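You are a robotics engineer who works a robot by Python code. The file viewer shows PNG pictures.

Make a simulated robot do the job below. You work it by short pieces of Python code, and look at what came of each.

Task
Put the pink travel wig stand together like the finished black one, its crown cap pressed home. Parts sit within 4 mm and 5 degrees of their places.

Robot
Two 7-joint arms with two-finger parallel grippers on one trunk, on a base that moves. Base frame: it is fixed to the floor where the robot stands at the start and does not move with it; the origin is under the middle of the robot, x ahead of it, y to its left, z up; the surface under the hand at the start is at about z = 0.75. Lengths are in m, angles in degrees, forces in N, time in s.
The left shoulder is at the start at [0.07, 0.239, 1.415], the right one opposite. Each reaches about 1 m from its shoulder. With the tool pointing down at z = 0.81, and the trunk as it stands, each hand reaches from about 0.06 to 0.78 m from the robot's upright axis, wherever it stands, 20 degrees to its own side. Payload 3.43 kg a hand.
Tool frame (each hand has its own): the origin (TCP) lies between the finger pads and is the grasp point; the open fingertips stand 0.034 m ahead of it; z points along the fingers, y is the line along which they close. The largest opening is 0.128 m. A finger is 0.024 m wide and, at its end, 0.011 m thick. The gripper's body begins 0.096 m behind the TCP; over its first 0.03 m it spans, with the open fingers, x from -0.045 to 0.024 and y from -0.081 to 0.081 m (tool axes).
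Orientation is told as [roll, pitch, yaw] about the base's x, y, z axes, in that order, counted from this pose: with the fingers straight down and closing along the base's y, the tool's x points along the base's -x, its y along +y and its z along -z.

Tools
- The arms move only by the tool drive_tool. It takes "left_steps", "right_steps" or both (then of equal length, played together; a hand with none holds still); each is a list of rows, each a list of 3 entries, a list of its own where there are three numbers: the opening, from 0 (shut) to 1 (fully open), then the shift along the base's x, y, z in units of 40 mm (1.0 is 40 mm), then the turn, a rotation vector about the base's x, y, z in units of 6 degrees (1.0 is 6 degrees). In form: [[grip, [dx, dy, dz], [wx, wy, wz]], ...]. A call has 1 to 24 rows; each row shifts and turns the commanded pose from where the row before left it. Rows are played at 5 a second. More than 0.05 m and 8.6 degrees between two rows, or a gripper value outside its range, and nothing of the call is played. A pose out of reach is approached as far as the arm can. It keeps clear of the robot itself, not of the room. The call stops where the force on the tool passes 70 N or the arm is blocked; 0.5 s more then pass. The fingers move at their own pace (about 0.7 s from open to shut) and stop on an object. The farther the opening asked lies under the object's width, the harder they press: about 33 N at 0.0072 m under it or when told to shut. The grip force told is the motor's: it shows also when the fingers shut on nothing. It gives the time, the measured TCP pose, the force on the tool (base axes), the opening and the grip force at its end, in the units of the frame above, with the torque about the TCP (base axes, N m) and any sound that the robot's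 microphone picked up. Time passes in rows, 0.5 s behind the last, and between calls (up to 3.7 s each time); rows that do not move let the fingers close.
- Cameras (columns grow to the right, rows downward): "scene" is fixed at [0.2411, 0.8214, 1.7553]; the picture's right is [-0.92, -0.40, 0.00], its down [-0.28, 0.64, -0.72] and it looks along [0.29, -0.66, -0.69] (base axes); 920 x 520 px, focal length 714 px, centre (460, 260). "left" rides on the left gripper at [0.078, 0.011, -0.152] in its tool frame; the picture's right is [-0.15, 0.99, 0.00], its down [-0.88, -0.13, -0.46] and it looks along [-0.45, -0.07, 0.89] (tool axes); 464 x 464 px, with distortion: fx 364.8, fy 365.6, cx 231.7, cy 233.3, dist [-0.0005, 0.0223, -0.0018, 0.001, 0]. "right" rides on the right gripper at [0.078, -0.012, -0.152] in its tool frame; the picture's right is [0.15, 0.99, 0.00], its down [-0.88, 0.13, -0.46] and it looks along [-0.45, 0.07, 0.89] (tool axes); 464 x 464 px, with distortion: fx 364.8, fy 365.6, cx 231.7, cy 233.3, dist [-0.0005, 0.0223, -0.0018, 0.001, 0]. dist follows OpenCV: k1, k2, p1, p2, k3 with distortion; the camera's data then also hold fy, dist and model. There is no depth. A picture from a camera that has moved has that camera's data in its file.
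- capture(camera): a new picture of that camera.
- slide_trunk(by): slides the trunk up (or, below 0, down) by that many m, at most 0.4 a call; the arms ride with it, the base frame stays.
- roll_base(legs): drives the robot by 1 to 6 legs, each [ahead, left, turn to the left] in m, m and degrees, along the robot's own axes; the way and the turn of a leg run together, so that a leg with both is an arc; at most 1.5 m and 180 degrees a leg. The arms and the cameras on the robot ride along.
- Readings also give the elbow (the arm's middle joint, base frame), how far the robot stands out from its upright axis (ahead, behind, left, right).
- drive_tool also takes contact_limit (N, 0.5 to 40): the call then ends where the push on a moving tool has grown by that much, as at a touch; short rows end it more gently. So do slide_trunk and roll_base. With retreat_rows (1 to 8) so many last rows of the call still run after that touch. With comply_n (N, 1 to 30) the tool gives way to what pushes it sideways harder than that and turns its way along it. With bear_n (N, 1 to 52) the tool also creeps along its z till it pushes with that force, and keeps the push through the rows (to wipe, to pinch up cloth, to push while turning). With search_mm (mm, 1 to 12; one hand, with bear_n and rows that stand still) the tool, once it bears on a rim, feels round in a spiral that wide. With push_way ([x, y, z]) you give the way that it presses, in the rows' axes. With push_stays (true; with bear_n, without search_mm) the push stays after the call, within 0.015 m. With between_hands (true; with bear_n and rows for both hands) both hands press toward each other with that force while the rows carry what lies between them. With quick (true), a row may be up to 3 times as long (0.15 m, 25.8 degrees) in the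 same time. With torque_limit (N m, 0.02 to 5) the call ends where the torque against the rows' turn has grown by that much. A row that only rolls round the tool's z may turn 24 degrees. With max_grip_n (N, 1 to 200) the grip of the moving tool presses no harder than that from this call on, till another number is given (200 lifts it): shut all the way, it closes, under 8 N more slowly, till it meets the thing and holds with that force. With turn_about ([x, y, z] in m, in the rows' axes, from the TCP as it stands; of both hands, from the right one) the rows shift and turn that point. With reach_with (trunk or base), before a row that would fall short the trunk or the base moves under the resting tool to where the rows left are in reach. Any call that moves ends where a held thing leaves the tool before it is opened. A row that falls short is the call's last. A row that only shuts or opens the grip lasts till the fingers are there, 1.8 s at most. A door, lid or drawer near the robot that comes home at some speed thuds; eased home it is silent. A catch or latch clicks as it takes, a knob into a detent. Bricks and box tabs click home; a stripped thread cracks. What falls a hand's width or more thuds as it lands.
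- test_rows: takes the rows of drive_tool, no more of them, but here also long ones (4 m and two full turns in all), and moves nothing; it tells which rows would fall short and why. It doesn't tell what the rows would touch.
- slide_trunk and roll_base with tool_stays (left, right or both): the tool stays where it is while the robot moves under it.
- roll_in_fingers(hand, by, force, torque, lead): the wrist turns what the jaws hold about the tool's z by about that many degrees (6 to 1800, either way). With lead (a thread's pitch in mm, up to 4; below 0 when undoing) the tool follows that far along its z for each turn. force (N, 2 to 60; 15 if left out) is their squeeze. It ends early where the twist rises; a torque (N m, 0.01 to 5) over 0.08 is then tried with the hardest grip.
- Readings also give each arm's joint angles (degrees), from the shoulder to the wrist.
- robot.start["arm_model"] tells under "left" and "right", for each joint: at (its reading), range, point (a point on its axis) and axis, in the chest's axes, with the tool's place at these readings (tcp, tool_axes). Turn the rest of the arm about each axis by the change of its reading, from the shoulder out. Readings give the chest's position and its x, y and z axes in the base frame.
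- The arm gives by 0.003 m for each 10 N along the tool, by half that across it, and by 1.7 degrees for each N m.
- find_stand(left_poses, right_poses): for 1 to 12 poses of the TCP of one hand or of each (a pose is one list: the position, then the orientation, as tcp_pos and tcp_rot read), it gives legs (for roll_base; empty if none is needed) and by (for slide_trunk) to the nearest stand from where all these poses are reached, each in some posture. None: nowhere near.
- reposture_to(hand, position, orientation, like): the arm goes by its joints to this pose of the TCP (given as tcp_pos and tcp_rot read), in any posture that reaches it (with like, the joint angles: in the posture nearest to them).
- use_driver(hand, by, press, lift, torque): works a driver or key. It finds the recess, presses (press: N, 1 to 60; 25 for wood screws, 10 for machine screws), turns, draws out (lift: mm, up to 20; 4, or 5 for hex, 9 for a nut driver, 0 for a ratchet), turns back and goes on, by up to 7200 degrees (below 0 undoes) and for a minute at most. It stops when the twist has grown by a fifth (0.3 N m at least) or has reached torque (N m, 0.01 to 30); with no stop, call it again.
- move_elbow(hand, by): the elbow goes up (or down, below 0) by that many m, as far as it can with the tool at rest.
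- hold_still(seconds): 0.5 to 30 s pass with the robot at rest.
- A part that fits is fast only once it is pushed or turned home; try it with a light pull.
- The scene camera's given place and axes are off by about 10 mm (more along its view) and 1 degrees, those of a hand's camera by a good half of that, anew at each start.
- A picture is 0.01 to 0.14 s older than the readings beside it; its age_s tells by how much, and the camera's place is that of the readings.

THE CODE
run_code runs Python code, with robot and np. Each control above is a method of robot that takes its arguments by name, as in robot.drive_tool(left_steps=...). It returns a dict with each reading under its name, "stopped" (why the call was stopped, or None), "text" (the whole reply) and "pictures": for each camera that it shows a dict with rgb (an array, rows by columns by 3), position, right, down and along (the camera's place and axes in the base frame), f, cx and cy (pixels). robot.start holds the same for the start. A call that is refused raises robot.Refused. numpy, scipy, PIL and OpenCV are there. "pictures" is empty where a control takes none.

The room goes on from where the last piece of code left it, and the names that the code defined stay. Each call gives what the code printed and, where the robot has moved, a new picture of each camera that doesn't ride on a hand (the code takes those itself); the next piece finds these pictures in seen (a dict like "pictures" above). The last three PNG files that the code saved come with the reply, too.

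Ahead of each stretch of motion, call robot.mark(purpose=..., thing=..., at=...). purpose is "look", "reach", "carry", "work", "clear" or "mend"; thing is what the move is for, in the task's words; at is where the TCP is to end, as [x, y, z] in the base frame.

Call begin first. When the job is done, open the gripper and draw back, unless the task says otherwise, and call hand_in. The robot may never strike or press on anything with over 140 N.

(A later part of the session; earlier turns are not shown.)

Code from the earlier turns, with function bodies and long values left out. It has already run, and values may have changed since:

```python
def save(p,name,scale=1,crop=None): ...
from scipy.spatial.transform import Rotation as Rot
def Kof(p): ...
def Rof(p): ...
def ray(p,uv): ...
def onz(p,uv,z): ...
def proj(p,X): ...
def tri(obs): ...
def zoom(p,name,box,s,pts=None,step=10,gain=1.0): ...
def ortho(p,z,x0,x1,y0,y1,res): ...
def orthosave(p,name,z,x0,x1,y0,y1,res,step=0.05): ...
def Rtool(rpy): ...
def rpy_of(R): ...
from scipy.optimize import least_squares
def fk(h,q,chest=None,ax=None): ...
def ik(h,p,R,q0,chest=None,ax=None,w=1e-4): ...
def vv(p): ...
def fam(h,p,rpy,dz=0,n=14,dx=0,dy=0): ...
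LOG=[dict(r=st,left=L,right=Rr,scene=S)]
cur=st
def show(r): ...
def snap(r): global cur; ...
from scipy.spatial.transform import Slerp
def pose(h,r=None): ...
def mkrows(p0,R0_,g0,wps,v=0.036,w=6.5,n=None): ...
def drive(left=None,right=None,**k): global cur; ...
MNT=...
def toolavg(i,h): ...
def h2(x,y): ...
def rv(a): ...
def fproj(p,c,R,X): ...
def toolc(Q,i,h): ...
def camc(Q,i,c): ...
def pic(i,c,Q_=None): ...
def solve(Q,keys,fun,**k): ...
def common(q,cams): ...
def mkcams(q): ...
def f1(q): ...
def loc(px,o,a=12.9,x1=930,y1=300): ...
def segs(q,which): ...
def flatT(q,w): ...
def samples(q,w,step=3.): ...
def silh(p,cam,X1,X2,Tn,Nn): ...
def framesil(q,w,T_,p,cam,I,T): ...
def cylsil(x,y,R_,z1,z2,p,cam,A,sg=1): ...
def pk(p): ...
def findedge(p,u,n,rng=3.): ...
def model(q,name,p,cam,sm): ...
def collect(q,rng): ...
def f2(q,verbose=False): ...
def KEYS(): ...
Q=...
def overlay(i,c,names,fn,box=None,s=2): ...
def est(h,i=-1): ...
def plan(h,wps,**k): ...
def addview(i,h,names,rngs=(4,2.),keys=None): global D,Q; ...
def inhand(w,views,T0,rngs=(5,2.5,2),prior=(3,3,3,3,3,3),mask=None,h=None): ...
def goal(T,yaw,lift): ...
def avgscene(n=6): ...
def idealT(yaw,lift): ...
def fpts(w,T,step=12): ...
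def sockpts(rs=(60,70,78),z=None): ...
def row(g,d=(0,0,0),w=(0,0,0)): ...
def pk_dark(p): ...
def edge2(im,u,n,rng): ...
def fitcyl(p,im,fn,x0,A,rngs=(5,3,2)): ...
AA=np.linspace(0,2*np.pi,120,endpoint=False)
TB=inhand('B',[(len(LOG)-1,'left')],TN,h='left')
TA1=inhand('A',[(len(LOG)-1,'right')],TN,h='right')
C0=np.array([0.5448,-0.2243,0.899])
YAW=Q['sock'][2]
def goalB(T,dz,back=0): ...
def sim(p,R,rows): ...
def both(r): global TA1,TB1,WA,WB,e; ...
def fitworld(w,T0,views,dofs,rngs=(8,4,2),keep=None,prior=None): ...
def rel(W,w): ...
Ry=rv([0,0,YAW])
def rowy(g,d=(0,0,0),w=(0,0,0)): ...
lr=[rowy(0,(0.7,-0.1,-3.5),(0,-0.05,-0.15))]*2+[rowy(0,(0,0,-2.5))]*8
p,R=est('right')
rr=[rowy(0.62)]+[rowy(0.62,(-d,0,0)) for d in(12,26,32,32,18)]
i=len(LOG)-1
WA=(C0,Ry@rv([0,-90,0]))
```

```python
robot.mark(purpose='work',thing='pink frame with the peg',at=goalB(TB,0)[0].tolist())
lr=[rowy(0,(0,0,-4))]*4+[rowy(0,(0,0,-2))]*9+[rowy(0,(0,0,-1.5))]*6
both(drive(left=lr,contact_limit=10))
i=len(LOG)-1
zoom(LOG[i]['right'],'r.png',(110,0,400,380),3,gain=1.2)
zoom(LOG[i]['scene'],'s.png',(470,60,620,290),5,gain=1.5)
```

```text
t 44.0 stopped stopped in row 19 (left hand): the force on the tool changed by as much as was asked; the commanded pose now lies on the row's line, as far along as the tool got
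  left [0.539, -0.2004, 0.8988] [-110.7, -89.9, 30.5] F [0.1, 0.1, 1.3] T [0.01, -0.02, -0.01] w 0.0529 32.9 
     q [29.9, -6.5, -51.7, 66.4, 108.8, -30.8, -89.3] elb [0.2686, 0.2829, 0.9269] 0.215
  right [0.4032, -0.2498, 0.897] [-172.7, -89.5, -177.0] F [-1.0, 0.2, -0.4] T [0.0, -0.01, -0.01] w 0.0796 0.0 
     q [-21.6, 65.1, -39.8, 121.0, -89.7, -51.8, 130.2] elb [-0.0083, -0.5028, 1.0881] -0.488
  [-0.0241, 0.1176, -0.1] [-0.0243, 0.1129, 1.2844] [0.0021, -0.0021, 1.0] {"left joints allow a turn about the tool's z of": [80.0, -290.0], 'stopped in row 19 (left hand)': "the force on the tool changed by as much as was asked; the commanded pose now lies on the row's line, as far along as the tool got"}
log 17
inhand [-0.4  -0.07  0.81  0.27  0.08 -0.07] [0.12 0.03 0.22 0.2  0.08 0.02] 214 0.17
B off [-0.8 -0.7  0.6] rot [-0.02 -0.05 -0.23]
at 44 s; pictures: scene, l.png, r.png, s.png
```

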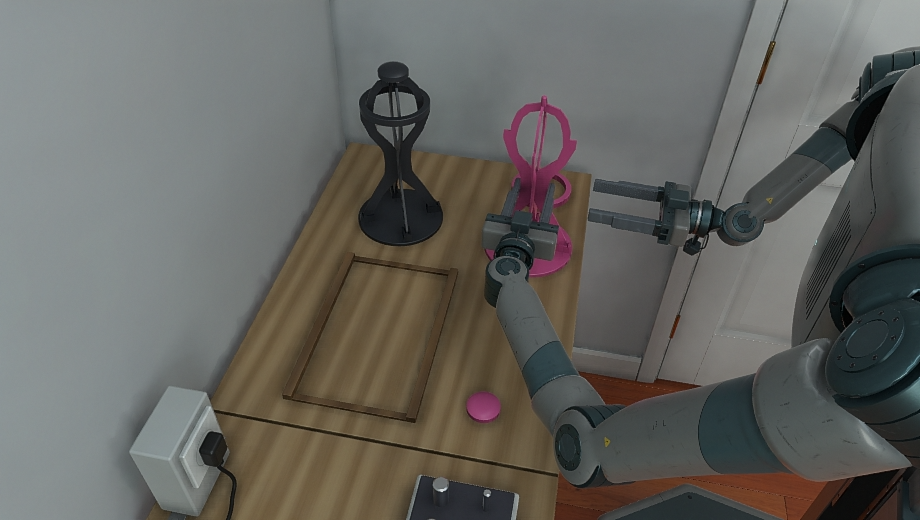

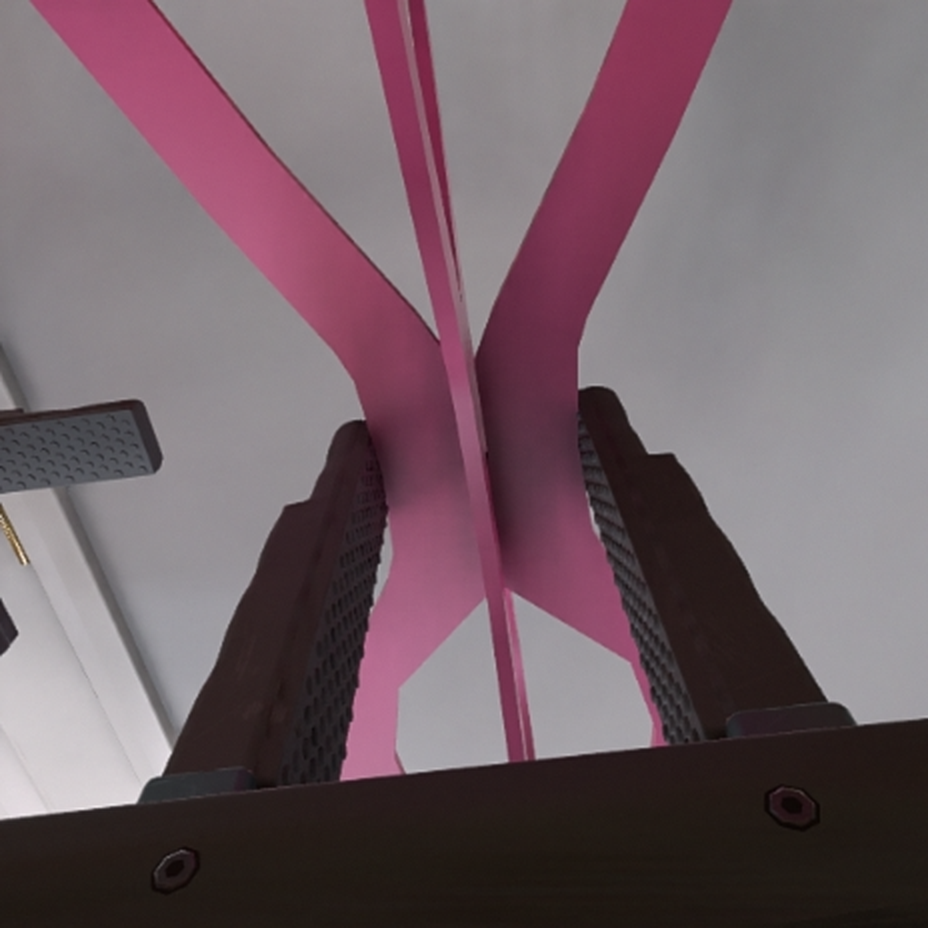

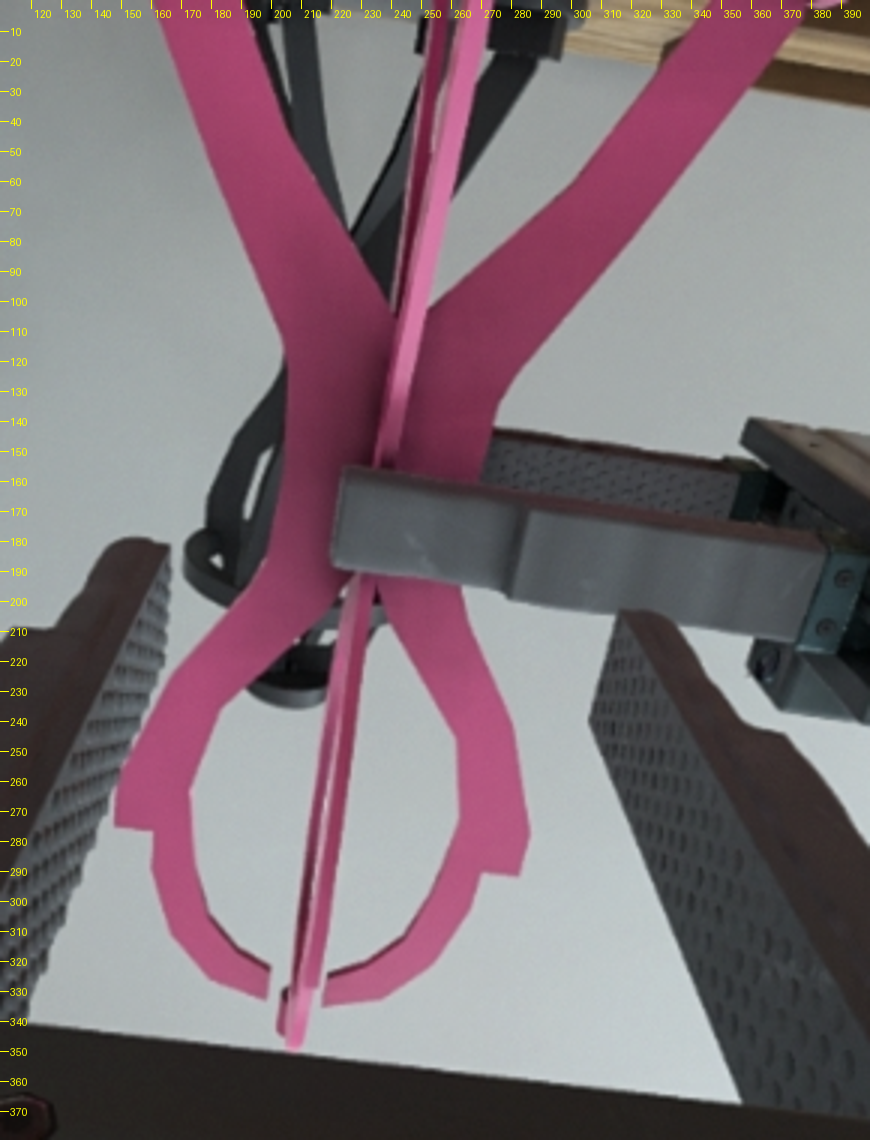

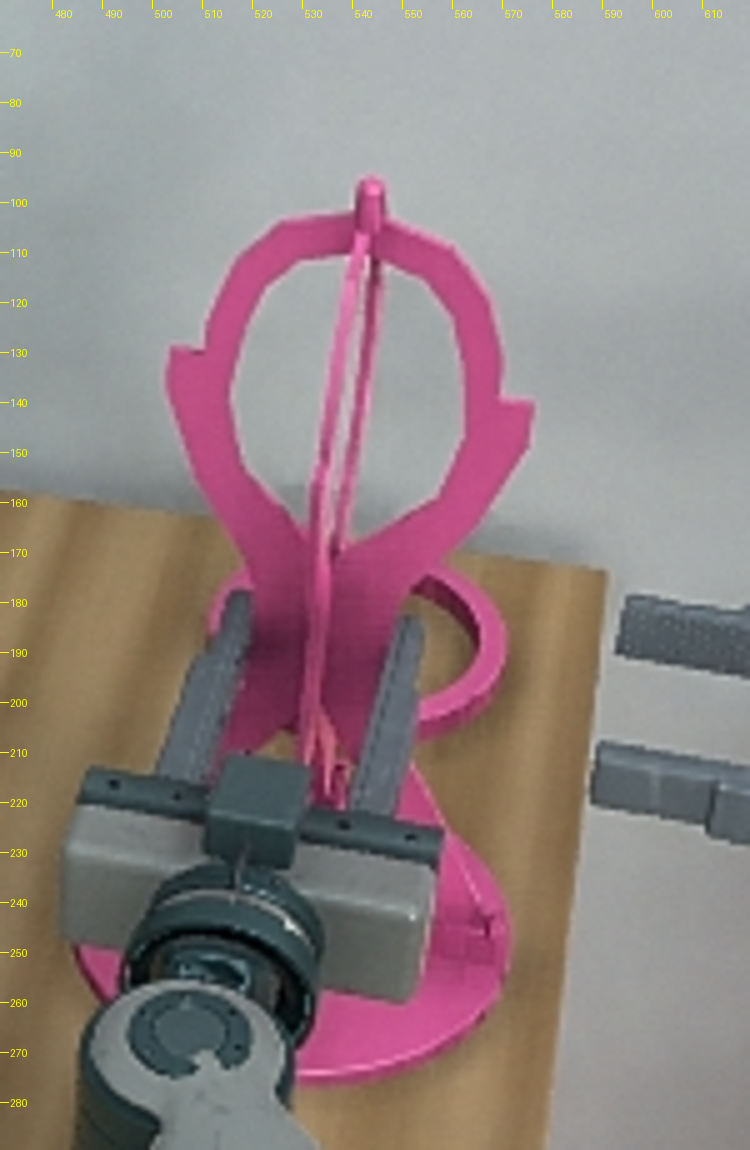

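```python
def box(x,y,z,n=4): return np.array([[a,b,c] for a in np.linspace(*x,n) for b in np.linspace(*y,n) for c in np.linspace(*z,n)])
def HAND(g): return np.vstack([box((-.012,.012),(-g*.064-.015,g*.064+.015),(-.096,.034)),box((-.045,.024),(-.081,.081),(-.165,-.096)),box((.05,.105),(-.04,.04),(-.18,-.125)),box((-.045,.045),(-.045,.045),(-.29,-.165))])
def check(h,rows,every=2):
    p,R=est(h);q=np.array(cur[h+'_joint angles'])
    for j,((pp,RR),a) in enumerate(zip(sim(p,R,rows),rows)):
        X=pp+HAND(a[0])@RR.T;q,er=ik(h,pp,RR,q,cur['chest position'],w=1e-3);lo=X[X[:,2]<1.11]
        if j%every==0 or j==len(rows)-1: print(pp.round(3),'zmin %.3f daxis %.3f dblack %.3f vmin %.3f'%(X[:,2].min(),np.linalg.norm(lo[:,:2]-C0[:2],axis=1).min() if len(lo) else 9,np.linalg.norm(X[:,:2]-[.82,-.19],axis=1).min(),vv(X.T).min()),q.round(0),round(vv(fk(h,q,cur['chest position'])[2][3]),2),round(er,4))
    print(len(rows),robot.test_rows(**{h+'_steps':rows[:24]})['text'])
print(Q['ring'])
PSI=72
def ringgrasp(z): 
    a=np.radians(90+PSI);rm=(Q['ring'][2]+np.sqrt(Q['ring'][3]**2-11.5**2))/2
    return np.array([Q['ring'][0]+rm*np.cos(a),Q['ring'][1]+rm*np.sin(a),z*1000])/1000
p,R=est('right');Rg=Rtool([0,0,PSI]);Rm=Slerp([0,1],Rot.from_matrix(np.array([R,Rg])))([0.75]).as_matrix()[0]
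rowsR=plan('right',[([0.47,-0.365,0.865],Rm,0.35),(ringgrasp(0.822),Rg,0.28)],w=7)
check('right',rowsR)
```

```text
[ 580.7962 -405.8878   65.0584   54.0761  762.3439]
[ 0.403 -0.255  0.897] zmin 0.795 daxis 0.112 dblack 0.387 vmin -0.418 [-21.  67. -40. 121. -88. -49. 130.] -0.5 0.0
[ 0.406 -0.276  0.896] zmin 0.813 daxis 0.113 dblack 0.385 vmin -0.454 [-21.  77. -39. 123. -80. -43. 127.] -0.53 0.0
[ 0.413 -0.297  0.892] zmin 0.836 daxis 0.114 dblack 0.379 vmin -0.488 [-19.  85. -39. 123. -72. -33. 123.] -0.55 0.0
[ 0.424 -0.317  0.888] zmin 0.850 daxis 0.116 dblack 0.371 vmin -0.515 [-15.  89. -37. 122. -57. -19. 110.] -0.55 0.0
[ 0.437 -0.334  0.882] zmin 0.840 daxis 0.121 dblack 0.364 vmin -0.543 [ -3.  89. -41. 119.  18. -10.  34.] -0.55 0.0001
[ 0.452 -0.35   0.874] zmin 0.832 daxis 0.127 dblack 0.357 vmin -0.570 [  8.  86. -42. 115.  69. -26. -21.] -0.55 0.0
[ 0.469 -0.364  0.866] zmin 0.824 daxis 0.135 dblack 0.351 vmin -0.588 [ 18.  79. -41. 110.  75. -48. -33.] -0.55 0.0
[ 0.49  -0.376  0.851] zmin 0.811 daxis 0.138 dblack 0.322 vmin -0.600 [ 28.  71. -44. 102.  73. -67. -41.] -0.54 0.0
[ 0.518 -0.386  0.828] zmin 0.792 daxis 0.120 dblack 0.281 vmin -0.606 [ 37.  62. -49.  92.  68. -80. -48.] -0.52 0.0
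[ 0.525 -0.388  0.822] zmin 0.788 daxis 0.117 dblack 0.272 vmin -0.606 [ 39.  60. -50.  89.  67. -83. -50.] -0.52 0.0
18 every row is in reach
at 44 s; pictures: scene
```

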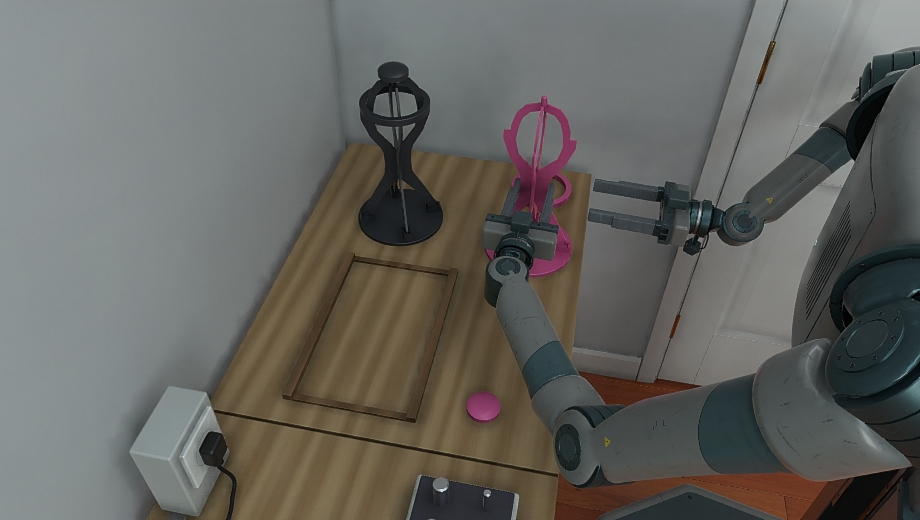

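```python
sc=pic(0,'scene')
for uv in[(572,370),(636,380),(655,382),(820,405)]: X=onz(sc,uv,0);print(X,vv(X))
X=onz(pic(0,'right'),(132,70),0);print(X,vv(X))
rowsR=plan('right',[([0.425,-0.27,0.86],Rtool([0,-32,12]),0.4),([0.47,-0.345,0.838],Rtool([0,-8,45]),0.3),(ringgrasp(0.822),Rg,0.28)],w=7.3)
check('right',rowsR)
```

```text
[ 0.4512 -0.5418  0.    ] -0.6293914972168572
[ 0.2648 -0.5877  0.    ] -0.6322425919210002
[ 0.211  -0.6047  0.    ] -0.6366984757325898
[-0.2494 -0.7286  0.    ] -0.6538493856338321
[ 0.5125 -0.5338  0.    ] -0.6354225368611381
[ 0.403 -0.249  0.895] zmin 0.795 daxis 0.111 dblack 0.387 vmin -0.410 [-21.  66. -40. 122. -85. -50. 127.] -0.49 0.0
[ 0.405 -0.251  0.887] zmin 0.817 daxis 0.108 dblack 0.383 vmin -0.413 [-18.  72. -41. 128. -64. -46. 114.] -0.51 0.0
[ 0.409 -0.255  0.878] zmin 0.843 daxis 0.104 dblack 0.380 vmin -0.419 [-10.  76. -45. 132. -39. -43.  99.] -0.53 0.0
[ 0.415 -0.26   0.87 ] zmin 0.839 daxis 0.101 dblack 0.377 vmin -0.426 [  1.  79. -49. 134.  -9. -43.  81.] -0.54 0.0
[ 0.422 -0.267  0.863] zmin 0.828 daxis 0.099 dblack 0.375 vmin -0.436 [ 13.  78. -52. 132.  20. -49.  61.] -0.54 0.0
[ 0.431 -0.279  0.855] zmin 0.819 daxis 0.099 dblack 0.371 vmin -0.457 [ 22.  77. -54. 127.  41. -52.  40.] -0.55 0.0
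[ 0.444 -0.304  0.848] zmin 0.811 daxis 0.105 dblack 0.364 vmin -0.492 [ 28.  76. -56. 120.  57. -56.  17.] -0.55 0.0
[ 0.461 -0.333  0.842] zmin 0.805 daxis 0.109 dblack 0.345 vmin -0.524 [ 34.  72. -57. 110.  68. -64.  -4.] -0.54 0.0
[ 0.48  -0.355  0.834] zmin 0.799 daxis 0.108 dblack 0.318 vmin -0.562 [ 39.  69. -58. 102.  72. -72. -21.] -0.54 0.0
[ 0.505 -0.375  0.827] zmin 0.792 daxis 0.112 dblack 0.291 vmin -0.591 [ 43.  65. -60.  94.  72. -76. -37.] -0.53 0.0
[ 0.525 -0.388  0.822] zmin 0.788 daxis 0.117 dblack 0.272 vmin -0.606 [ 46.  62. -61.  89.  71. -78. -48.] -0.53 0.0
21 every row is in reach
at 44 s; pictures: scene
```

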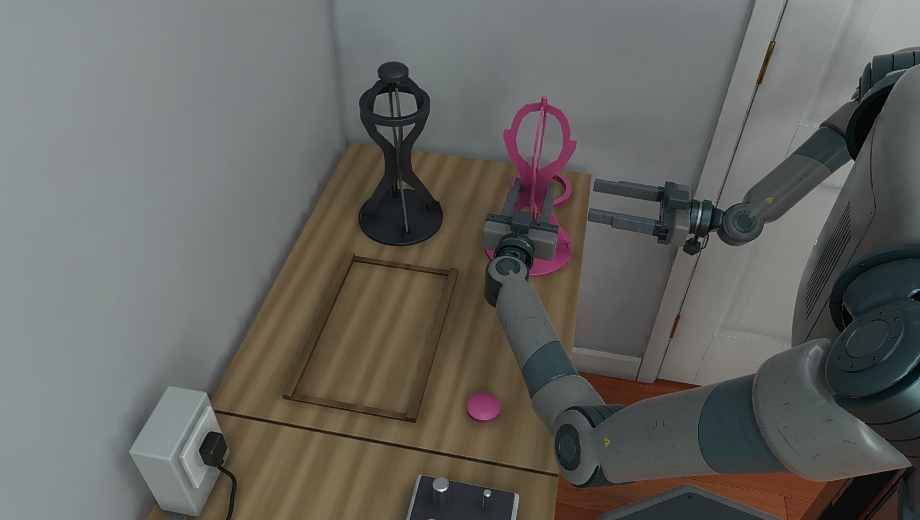

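```python
rowsR=plan('right',[([0.415,-0.26,0.86],Rtool([0,-32,12]),0.45),([0.468,-0.345,0.838],Rtool([0,-8,45]),0.3),(ringgrasp(0.822),Rg,0.28)],w=7.3)
robot.mark(purpose='reach',thing='pink ring',at=ringgrasp(0.786).tolist())
r=drive(right=rowsR[:11]);e=snap(r);save(e['right'],'r.png',2)
```

```text
t 46.8 stopped None
  left [0.5403, -0.2014, 0.8992] [-81.3, -90.0, 1.0] F [1.8, -1.3, 2.0] T [0.0, 0.02, 0.01] w 0.0529 32.6 
     q [29.9, -6.5, -51.8, 66.5, 108.7, -30.7, -89.2] elb [0.2693, 0.2817, 0.9316] 0.214
  right [0.4197, -0.2684, 0.8557] [-1.3, -26.9, 19.3] F [-0.1, 0.1, 0.7] T [-0.02, -0.01, 0.0] w 0.054 0.0 
     q [17.7, 76.9, -51.6, 130.6, 37.9, -54.0, 42.9] elb [0.1004, -0.5329, 1.1708] -0.542
  [-0.0241, 0.1176, -0.1] [-0.0244, 0.1134, 1.2845] [0.0026, -0.0022, 1.0] {"right joints allow a turn about the tool's z of": [220.0, -220.0]}
log 18
at 47 s; pictures: scene, r.png
```

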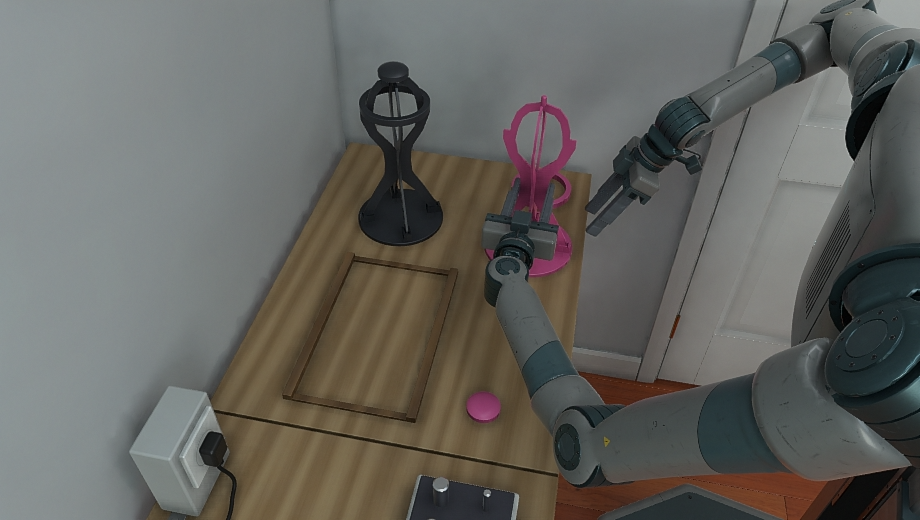

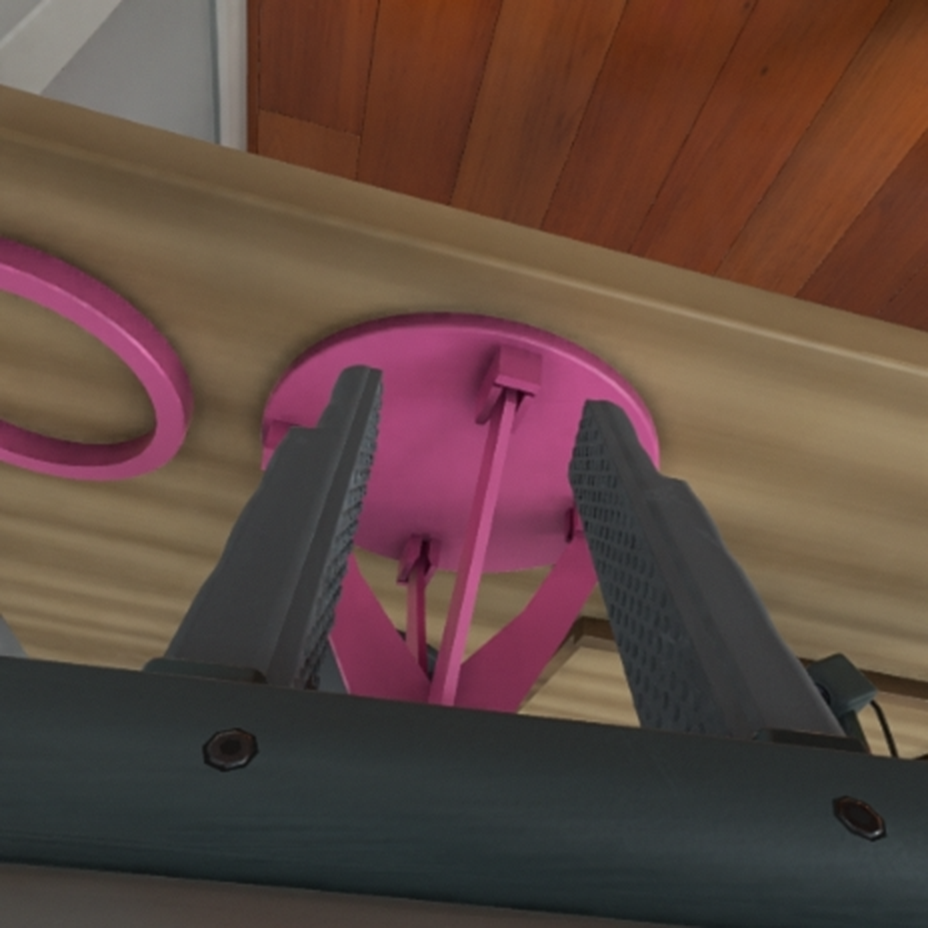

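```python
r=drive(right=rowsR[11:]);e=snap(r);i=len(LOG)-1
def fitring(p,x0,z0,z1,Ro=None,Ri=None,rngs=(8,3,2),free=(0,1)):
    cam=(p['position'],Rof(p));x=np.array(list(x0)+[0.],float);Ro=Ro or Q['ring'][2];free=list(free)
    def md(x,A,k): return cylsil(x[0],x[1],[Ro,Ri][k],z0+x[2],z1+x[2],p,cam,A,[1,-1][k])
    ks=[0,1] if Ri else [0]
    for rng in rngs:
        DD=[findedge(p,*md(x,AA,k),rng) for k in ks]
        def f(y):
            xx=x.copy();xx[free]=y;res=[]
            for k,(E,ok) in zip(ks,DD):
                u,n=md(xx,AA[ok],k);res.append(np.sum((E[ok]-u)*n,1)/.4)
            return np.concatenate(res)
        s=least_squares(f,x[free],loss='cauchy');x[free]=s.x
    print('circle',x.round(2),len(s.fun),(np.median(abs(s.fun))*.4).round(2));return x,np.vstack([md(x,AA[::2],k)[0] for k in ks])
x,u=fitring(pic(i,'right'),Q['ring'][:2],750,762.3,Ri=54.05,free=(0,1,2))
x,u=fitring(pic(i,'right'),Q['ring'][:2],750,762.3,Ri=54.05)
zoom(e['right'],'r.png',(0,0,464,464),2,u,step=40);print(est('right')[0],rpy_of(est('right')[1]),ringgrasp(0.786))
```

```text
t 49.4 stopped None
  left [0.5403, -0.2014, 0.8992] [-85.8, -89.9, 5.5] F [-0.2, -0.3, 2.2] T [-0.04, -0.05, 0.03] w 0.0529 32.8 
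     q [29.9, -6.4, -51.9, 66.6, 108.7, -30.6, -89.1] elb [0.2706, 0.2844, 0.9276] 0.216
  right [0.5263, -0.3879, 0.8193] [0.3, -0.1, 72.1] F [0.0, -0.7, -0.3] T [0.01, 0.0, 0.0] w 0.0355 0.0 
     q [43.4, 62.2, -58.4, 89.7, 69.9, -79.2, -48.3] elb [0.2105, -0.4856, 1.1365] -0.521
  [-0.0241, 0.1176, -0.1] [-0.0236, 0.1133, 1.2845] [0.0032, -0.0023, 1.0] {"right joints allow a turn about the tool's z of": [250.0, -120.0]}
log 19
circle [ 580.07 -404.8     0.31] 193 0.36
circle [ 580.16 -404.75    0.  ] 193 0.39
[ 0.5254 -0.3864  0.8201] [ 0.2554 -0.0857 72.0678] [ 0.5247 -0.3877  0.786 ]
at 49 s; pictures: scene, r.png
```

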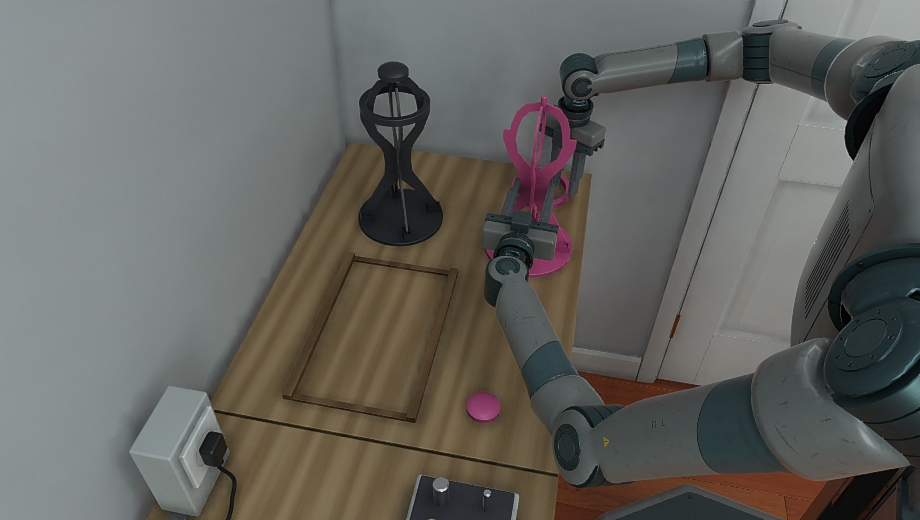

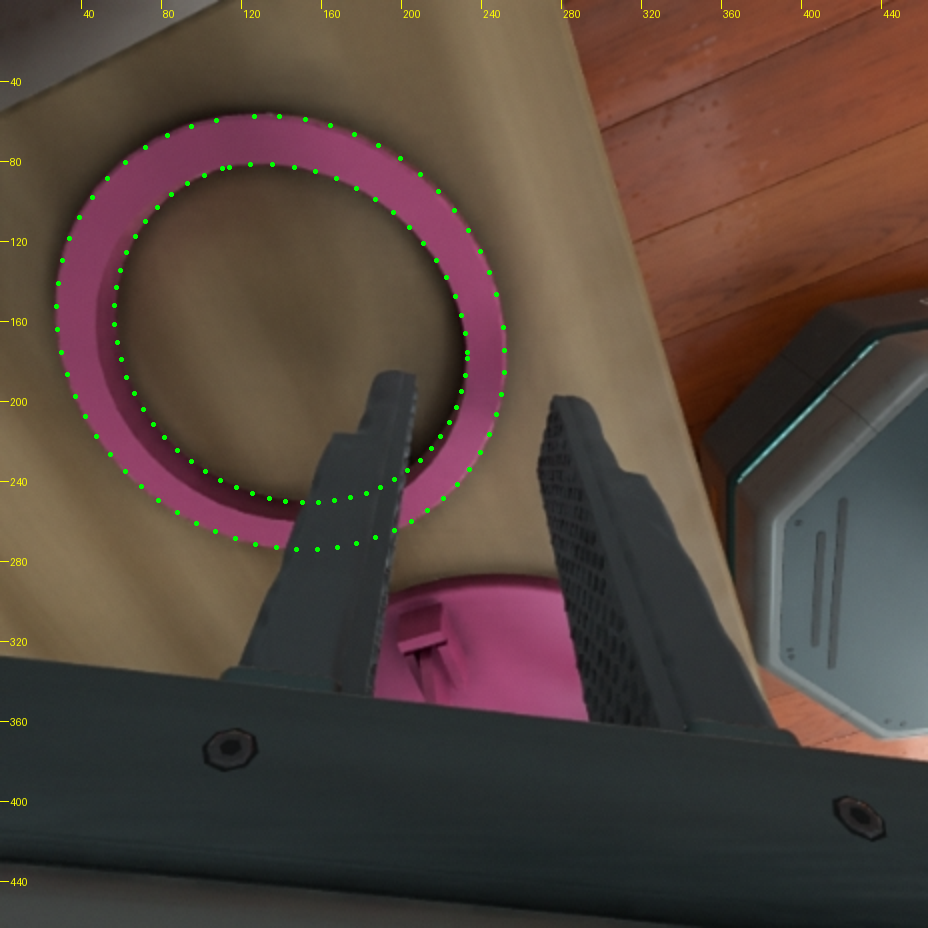

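```python
Q['ring'][:2]=x[:2]
rr=plan('right',[(ringgrasp(0.7853),Rg,0.22)],n=5)
r=drive(right=rr,contact_limit=6);show(r)
if r['stopped'] is None and r['right_tcp_pos'][2]<0.7875:
    r=drive(right=[row(0)])
e=snap(r);i=len(LOG)-1
x,u=fitring(pic(i,'right'),Q['ring'][:2],750,762.3,Ri=54.05,free=(0,1,2))
zoom(e['right'],'r.png',(0,0,464,464),2,u,step=40);print(est('right')[0],rpy_of(est('right')[1]))
```

```text
t 51.3 stopped None
  left [0.5403, -0.2013, 0.8992] [-87.3, -90.0, 7.2] F [-1.2, 0.1, 1.9] T [-0.02, -0.06, 0.04] w 0.0529 33.0 
     q [29.9, -6.4, -51.9, 66.6, 108.7, -30.7, -89.2] elb [0.271, 0.2821, 0.9305] 0.214
  right [0.5244, -0.3866, 0.7869] [0.0, 0.1, 72.0] F [0.8, 0.5, 0.2] T [0.02, -0.04, -0.02] w 0.0285 0.1 
     q [41.9, 60.8, -60.3, 86.8, 68.6, -75.1, -48.9] elb [0.2118, -0.4852, 1.1182] -0.52
  [-0.0241, 0.1176, -0.1] [-0.0235, 0.1133, 1.285] [0.0033, -0.0023, 1.0] {"right joints allow a turn about the tool's z of": [320.0, -120.0]}
t 51.8 stopped None
  left [0.5403, -0.2014, 0.8992] [-85.2, -89.9, 5.1] F [-0.7, 0.7, 1.5] T [-0.03, -0.06, 0.03] w 0.0529 32.5 
     q [29.9, -6.4, -51.9, 66.6, 108.7, -30.7, -89.2] elb [0.271, 0.2821, 0.9305] 0.214
  right [0.5248, -0.3865, 0.7872] [0.1, 0.0, 72.0] F [0.3, 0.0, 0.4] T [0.05, 0.04, 0.03] w 0.0098 33.4 
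     q [41.9, 60.7, -60.3, 86.7, 68.7, -75.3, -49.1] elb [0.2118, -0.4852, 1.1182] -0.52
  [-0.0241, 0.1176, -0.1] [-0.0235, 0.1133, 1.285] [0.0033, -0.0023, 1.0] {'left_mean force': [-0.26, -0.07, 1.98], 'right_mean force': [-0.14, 0.32, 0.01], "right joints allow a turn about the tool's z of": [320.0, -120.0]}
log 20
circle [ 581.24 -403.83    0.23] 140 0.42
[ 0.5248 -0.3862  0.787 ] [ 0.0972 -0.0077 71.9805]
at 52 s; pictures: scene, r.png
```

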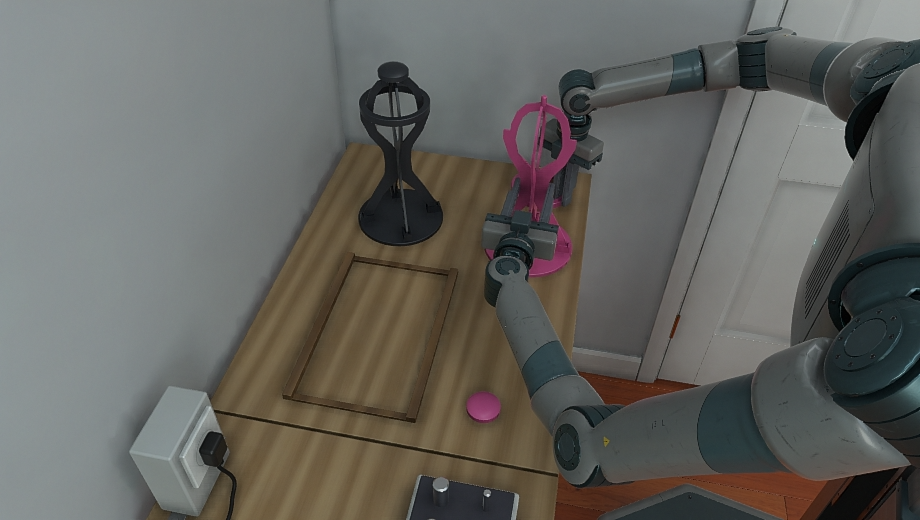

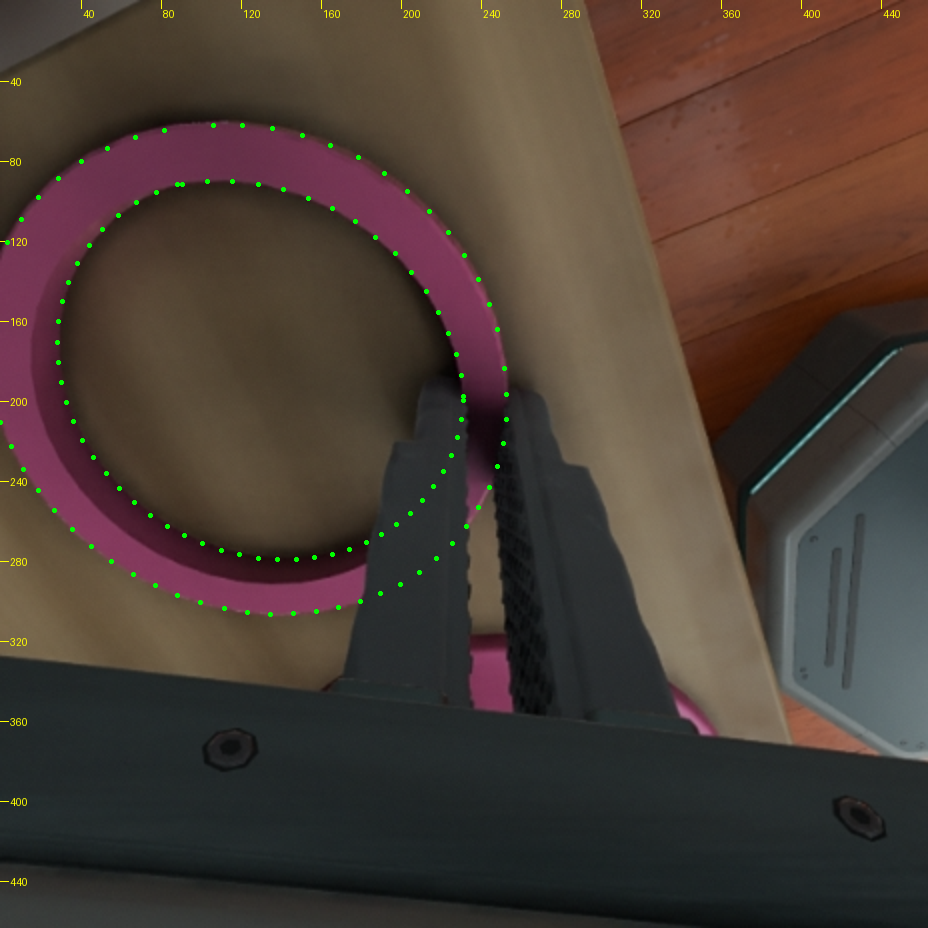

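```python
p,R=est('right');RT=R.T@(np.array([x[0],x[1],750+x[2]])/1000-p);print(RT)
Rring=Rtool([0,0,YAW+45])
def ringgoal(z): return np.array([C0[0],C0[1]+0.0005,z])-Rring@RT
wps=[(p+[0,0,0.06],R,0),(p+[-0.002,0.005,0.29],Rtool([0,0,62]),0),(ringgoal(1.122)+[0.015,-0.11,0],Rtool([0,0,57]),0),(ringgoal(1.115),Rring,0)]
rowsR=plan('right',wps);check('right',rowsR)
XS=np.vstack([fpts('A',WA,4),fpts('B',(C0,Ry@rv([0,0,-90])@rv([0,-90,0])),4),[C0+[0,0,.203]]])
RP=np.vstack([RT+np.stack([a*np.cos(AA),a*np.sin(AA),0*AA],-1) for a in(.054,.066)])
print([round(float(np.linalg.norm((pp+RP@RR.T)[:,None]-XS[None],axis=2).min()),3) for pp,RR in sim(p,R,rowsR)])
```

```text
[-0.0007 -0.0592  0.0367]
[ 0.525 -0.386  0.802] zmin 0.768 daxis 0.115 dblack 0.271 vmin -0.605 [ 43.  61. -60.  87.  69. -77. -49.] -0.52 0.0
[ 0.525 -0.386  0.865] zmin 0.831 daxis 0.115 dblack 0.272 vmin -0.605 [ 47.  64. -58.  92.  72. -83. -47.] -0.53 0.0
[ 0.525 -0.386  0.934] zmin 0.900 daxis 0.113 dblack 0.274 vmin -0.603 [ 52.  66. -56.  97.  75. -90. -42.] -0.54 0.0
[ 0.524 -0.384  1.002] zmin 0.968 daxis 0.111 dblack 0.276 vmin -0.600 [ 58.  67. -54.  99.  79. -98. -38.] -0.54 0.0
[ 0.523 -0.382  1.064] zmin 1.030 daxis 0.143 dblack 0.278 vmin -0.596 [  63.   67.  -52.  100.   82. -105.  -34.] -0.55 0.0
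[ 0.519 -0.358  1.123] zmin 1.089 daxis 0.120 dblack 0.269 vmin -0.569 [  69.   65.  -50.  102.   85. -113.  -27.] -0.54 0.0
[ 0.511 -0.3    1.159] zmin 1.125 daxis 9.000 dblack 0.246 vmin -0.509 [  77.   61.  -54.  107.   91. -115.  -13.] -0.54 0.0
[ 0.502 -0.239  1.157] zmin 1.123 daxis 9.000 dblack 0.232 vmin -0.446 [  78.   56.  -56.  112.   93. -115.   -1.] -0.52 0.0
[ 0.496 -0.19   1.152] zmin 1.118 daxis 9.000 dblack 0.232 vmin -0.397 [  78.   52.  -57.  115.   94. -115.    7.] -0.51 0.0
17 every row is in reach
[0.04, 0.042, 0.058, 0.075, 0.093, 0.077, 0.065, 0.055, 0.055, 0.063, 0.06, 0.052, 0.046, 0.024, 0.02, 0.04, 0.043]
at 52 s; pictures: scene
```

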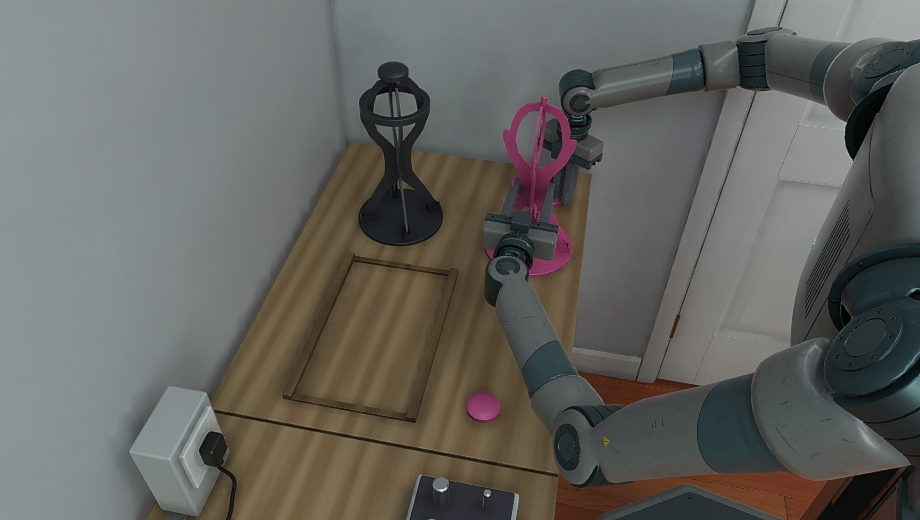

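```python
def ringinhand(i,x0):
    p=LOG[i]['right'];d=Q['mright'];cam=(MNT['right'][0]+d[:3]/1000,MNT['right'][1]@rv(d[3:]));x=np.array(x0,float)
    def md(x,A,k):
        Rr_=rv([x[3],x[4],0]);N=np.stack([np.cos(A),np.sin(A),0*A],-1)@Rr_.T;Tn=np.stack([-np.sin(A),np.cos(A),0*A],-1)@Rr_.T
        X=(x[:3]+[65.3,54.0][k]*N)/1000;return silh(p,cam,X,X-Rr_[:,2]*0.012,Tn,N*[1,-1][k])
    for rng in(10,4,2):
        DD=[findedge(p,*md(x,AA,k),rng) for k in(0,1)]
        def f(x):
            res=[]
            for k,(E,ok) in enumerate(DD):
                u,n=md(x,AA[ok],k);res.append(np.sum((E[ok]-u)*n,1)/.4)
            return np.concatenate(res)
        s=least_squares(f,x,loss='cauchy');x=s.x
    print('ring in hand',x.round(2),len(s.fun),(np.median(abs(s.fun))*.4).round(2));return x
x0=ringinhand(20,np.r_[RT*1000,0,0])
robot.mark(purpose='carry',thing='pink ring',at=ringgoal(1.021).tolist())
r=drive(right=rowsR[:10]);e=snap(r);x1=ringinhand(len(LOG)-1,x0)
if r['stopped'] is None and abs(x1[3:]).max()<3 and abs(x1[2]-x0[2])<3:
    r=drive(right=rowsR[10:]);e=snap(r);x1=ringinhand(len(LOG)-1,x1)
save(e['right'],'r.png',2)
```

```text
ring in hand [ -0.61 -59.2   36.35  -0.84   0.04] 139 0.26
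t 54.4 stopped None
  left [0.5403, -0.2014, 0.8992] [-91.5, -89.9, 11.4] F [-0.9, 1.4, 2.0] T [-0.03, -0.01, -0.01] w 0.0529 32.4 
     q [29.9, -6.4, -51.9, 66.7, 108.6, -30.6, -89.0] elb [0.2707, 0.2846, 0.9272] 0.216
  right [0.5194, -0.3817, 1.0929] [-0.2, -0.1, 61.1] F [1.2, -0.3, -0.6] T [0.03, 0.01, 0.03] w 0.0097 32.7 
     q [67.7, 68.4, -52.9, 101.9, 84.9, -107.2, -31.0] elb [0.2189, -0.5106, 1.2338] -0.547
  [-0.0241, 0.1176, -0.1] [-0.0235, 0.1132, 1.2842] [0.0033, -0.0023, 1.0] {"right joints allow a turn about the tool's z of": [200.0, -140.0]}
log 21
ring in hand [ -0.67 -59.15  36.59  -0.83   0.18] 171 0.2
t 56.2 stopped None
  left [0.5404, -0.2014, 0.8992] [-110.1, -89.8, 30.1] F [-0.4, -0.7, 3.1] T [-0.05, -0.01, 0.0] w 0.0529 33.3 
     q [29.7, -6.6, -51.5, 66.5, 108.4, -30.9, -89.2] elb [0.2662, 0.2816, 0.9311] 0.215
  right [0.4946, -0.193, 1.1525] [-0.3, 0.4, 54.7] F [-0.7, -0.6, -1.0] T [-0.01, 0.03, -0.01] w 0.0097 33.1 
     q [93.4, 56.3, -77.2, 116.9, 98.5, -103.5, 7.2] elb [0.308, -0.4611, 1.3122] -0.519
  [-0.0241, 0.1176, -0.1] [-0.0221, 0.1135, 1.2852] [0.0036, -0.0017, 1.0] {"right joints allow a turn about the tool's z of": [160.0, -180.0]}
log 22
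ring in hand [ -0.61 -59.11  36.52  -1.04   0.23] 144 0.21
at 56 s; pictures: scene, r.png
```

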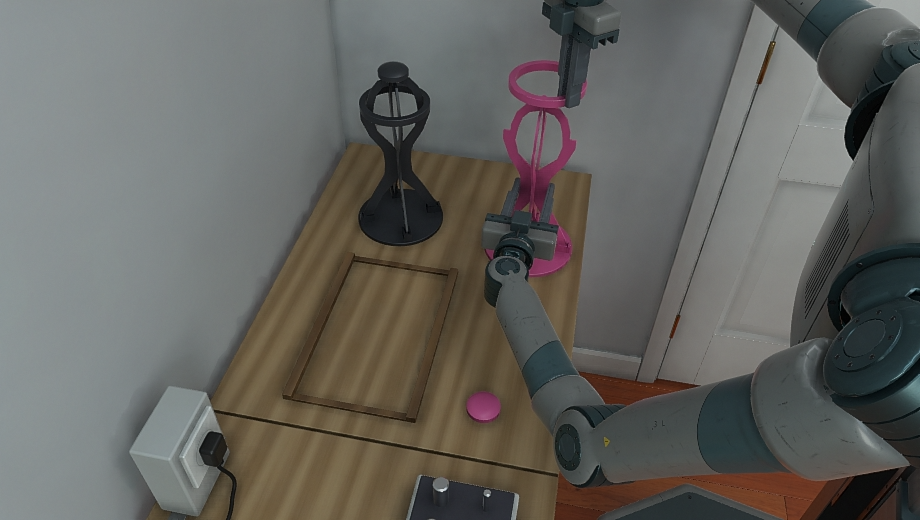

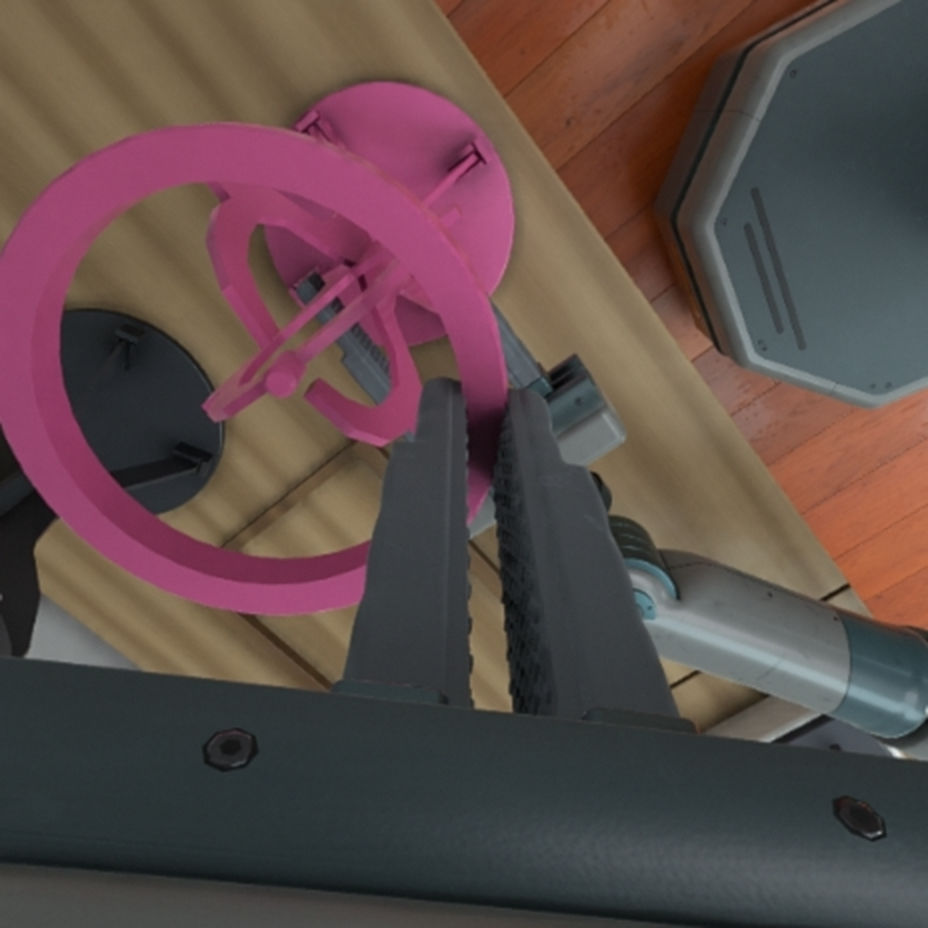

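```python
TBf=flatT(Q,'B')
print('peg tip',(onz(pic(2,'left'),(237,376.3),0.7638+0.0035)-TBf[0])@TBf[1],(onz(pic(0,'left'),(325.8,264.3),0.7638+0.0035)-TBf[0])@TBf[1])
i=len(LOG)-1;pr=pic(i,'right');WBn=(C0,Ry@rv([0,0,-90])@rv([0,-90,0]))
A8=np.linspace(0,2*np.pi,12,endpoint=False)
def pegpts(c,z=1.099): return np.stack([c[0]+.0043*np.cos(A8),c[1]+.0043*np.sin(A8),z+0*A8],-1)
zoom(pr,'r.png',(90,30,270,235),5,proj(pr,np.vstack([fpts('A',WA,9),fpts('B',WBn,9),pegpts(C0)])),gain=1.3)
zoom(pr,'a.png',(110,160,180,220),12,proj(pr,pegpts(C0)),gain=1.3,step=5)
p,R=est('right');print('ring',p+R@x1[:3]/1000,'peg',onz(pr,(140.3,190.5),1.099))
```

```text
peg tip [0.2017 0.0007 0.0034] [ 0.2004 -0.0008  0.0034]
ring [ 0.5429 -0.2256  1.1158] peg [ 0.5437 -0.2225  1.099 ]
at 56 s; pictures: r.png, a.png
```

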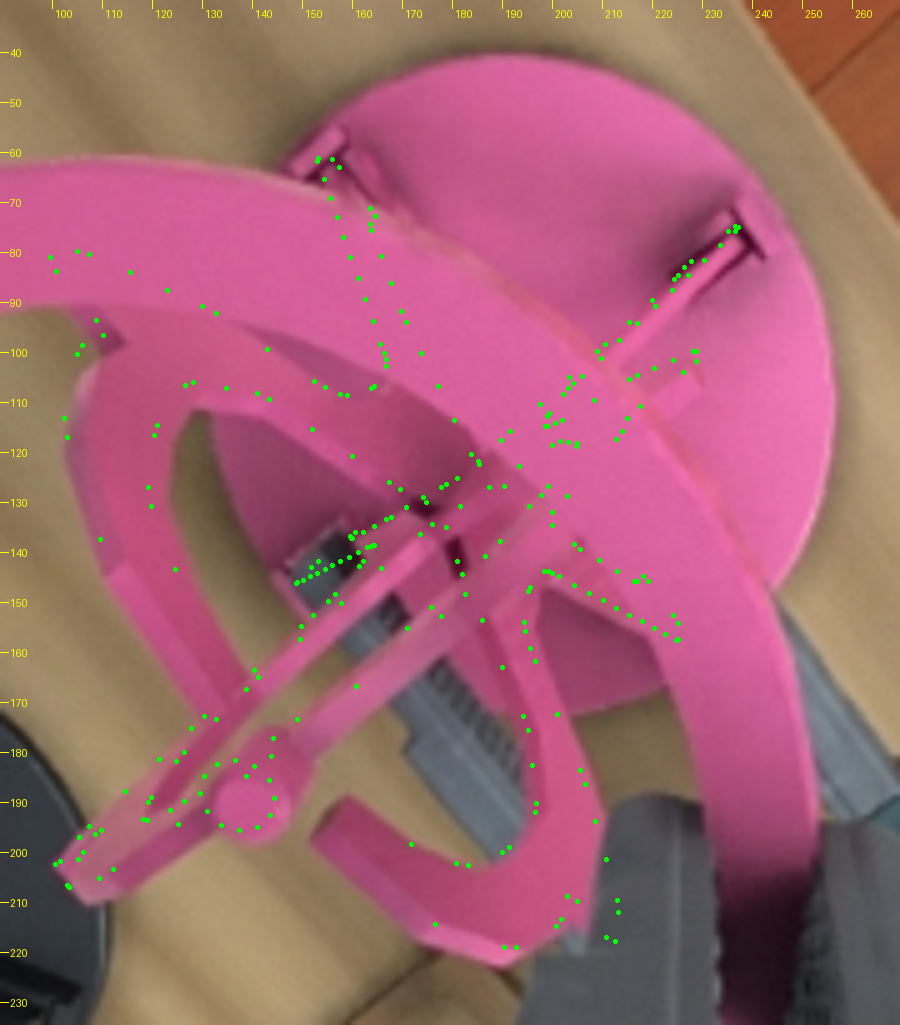

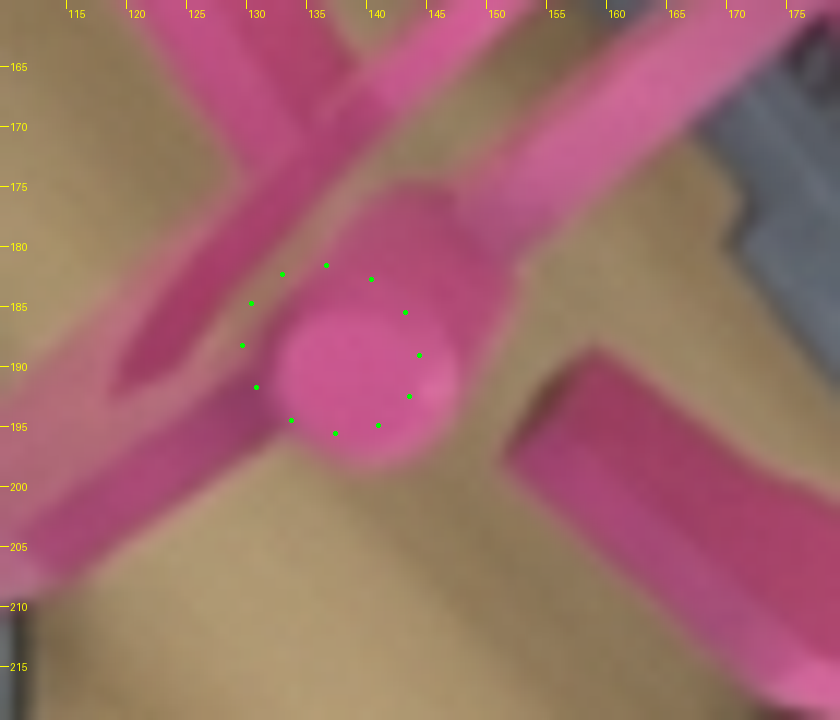

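```python
ZP=1.1005
peg=onz(pr,(139.8,191.5),ZP);print(peg);PEGOBS=[(i,(139.8,191.5))]
RT=x1[:3]/1000
g=np.array([peg[0],peg[1],1.056])-Rring@RT
rr=plan('right',[(g+[0,0,0.03],Rring,0),(g,Rring,0)],n=6)
r=drive(right=rr);e=snap(r);i=len(LOG)-1;pr=pic(i,'right');x2=ringinhand(i,x1)
p,R=est('right');rc=p+R@RT;print('ring',rc)
u=proj(pr,pegpts(rc,ZP));cu=u.mean(0).astype(int);print(u.mean(0))
zoom(pr,'a.png',(cu[0]-35,cu[1]-35,cu[0]+35,cu[1]+30),12,u,gain=1.3,step=5);save(pr,'r.png',2)
```

```text
[ 0.5437 -0.2224  1.1005]
t 57.8 stopped None
  left [0.5403, -0.2014, 0.8992] [-103.2, -89.9, 23.1] F [-1.0, 0.0, 2.4] T [-0.03, -0.06, -0.04] w 0.0529 33.2 
     q [29.7, -6.6, -51.5, 66.5, 108.4, -30.9, -89.2] elb [0.2662, 0.2816, 0.9311] 0.215
  right [0.4941, -0.1882, 1.092] [0.0, -0.3, 55.1] F [0.4, 0.2, -0.3] T [0.04, 0.02, 0.0] w 0.0097 32.8 
     q [87.1, 57.3, -78.8, 118.6, 92.6, -98.0, 6.3] elb [0.3017, -0.4661, 1.2772] -0.522
  [-0.0241, 0.1176, -0.1] [-0.0222, 0.1132, 1.2853] [0.0035, -0.0019, 1.0] {"right joints allow a turn about the tool's z of": [160.0, -170.0]}
log 23
ring in hand [ -0.57 -59.08  36.49  -1.02   0.22] 134 0.2
ring [ 0.544  -0.2221  1.0551]
[106.1835 232.8726]
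at 58 s; pictures: scene, a.png, r.png
```

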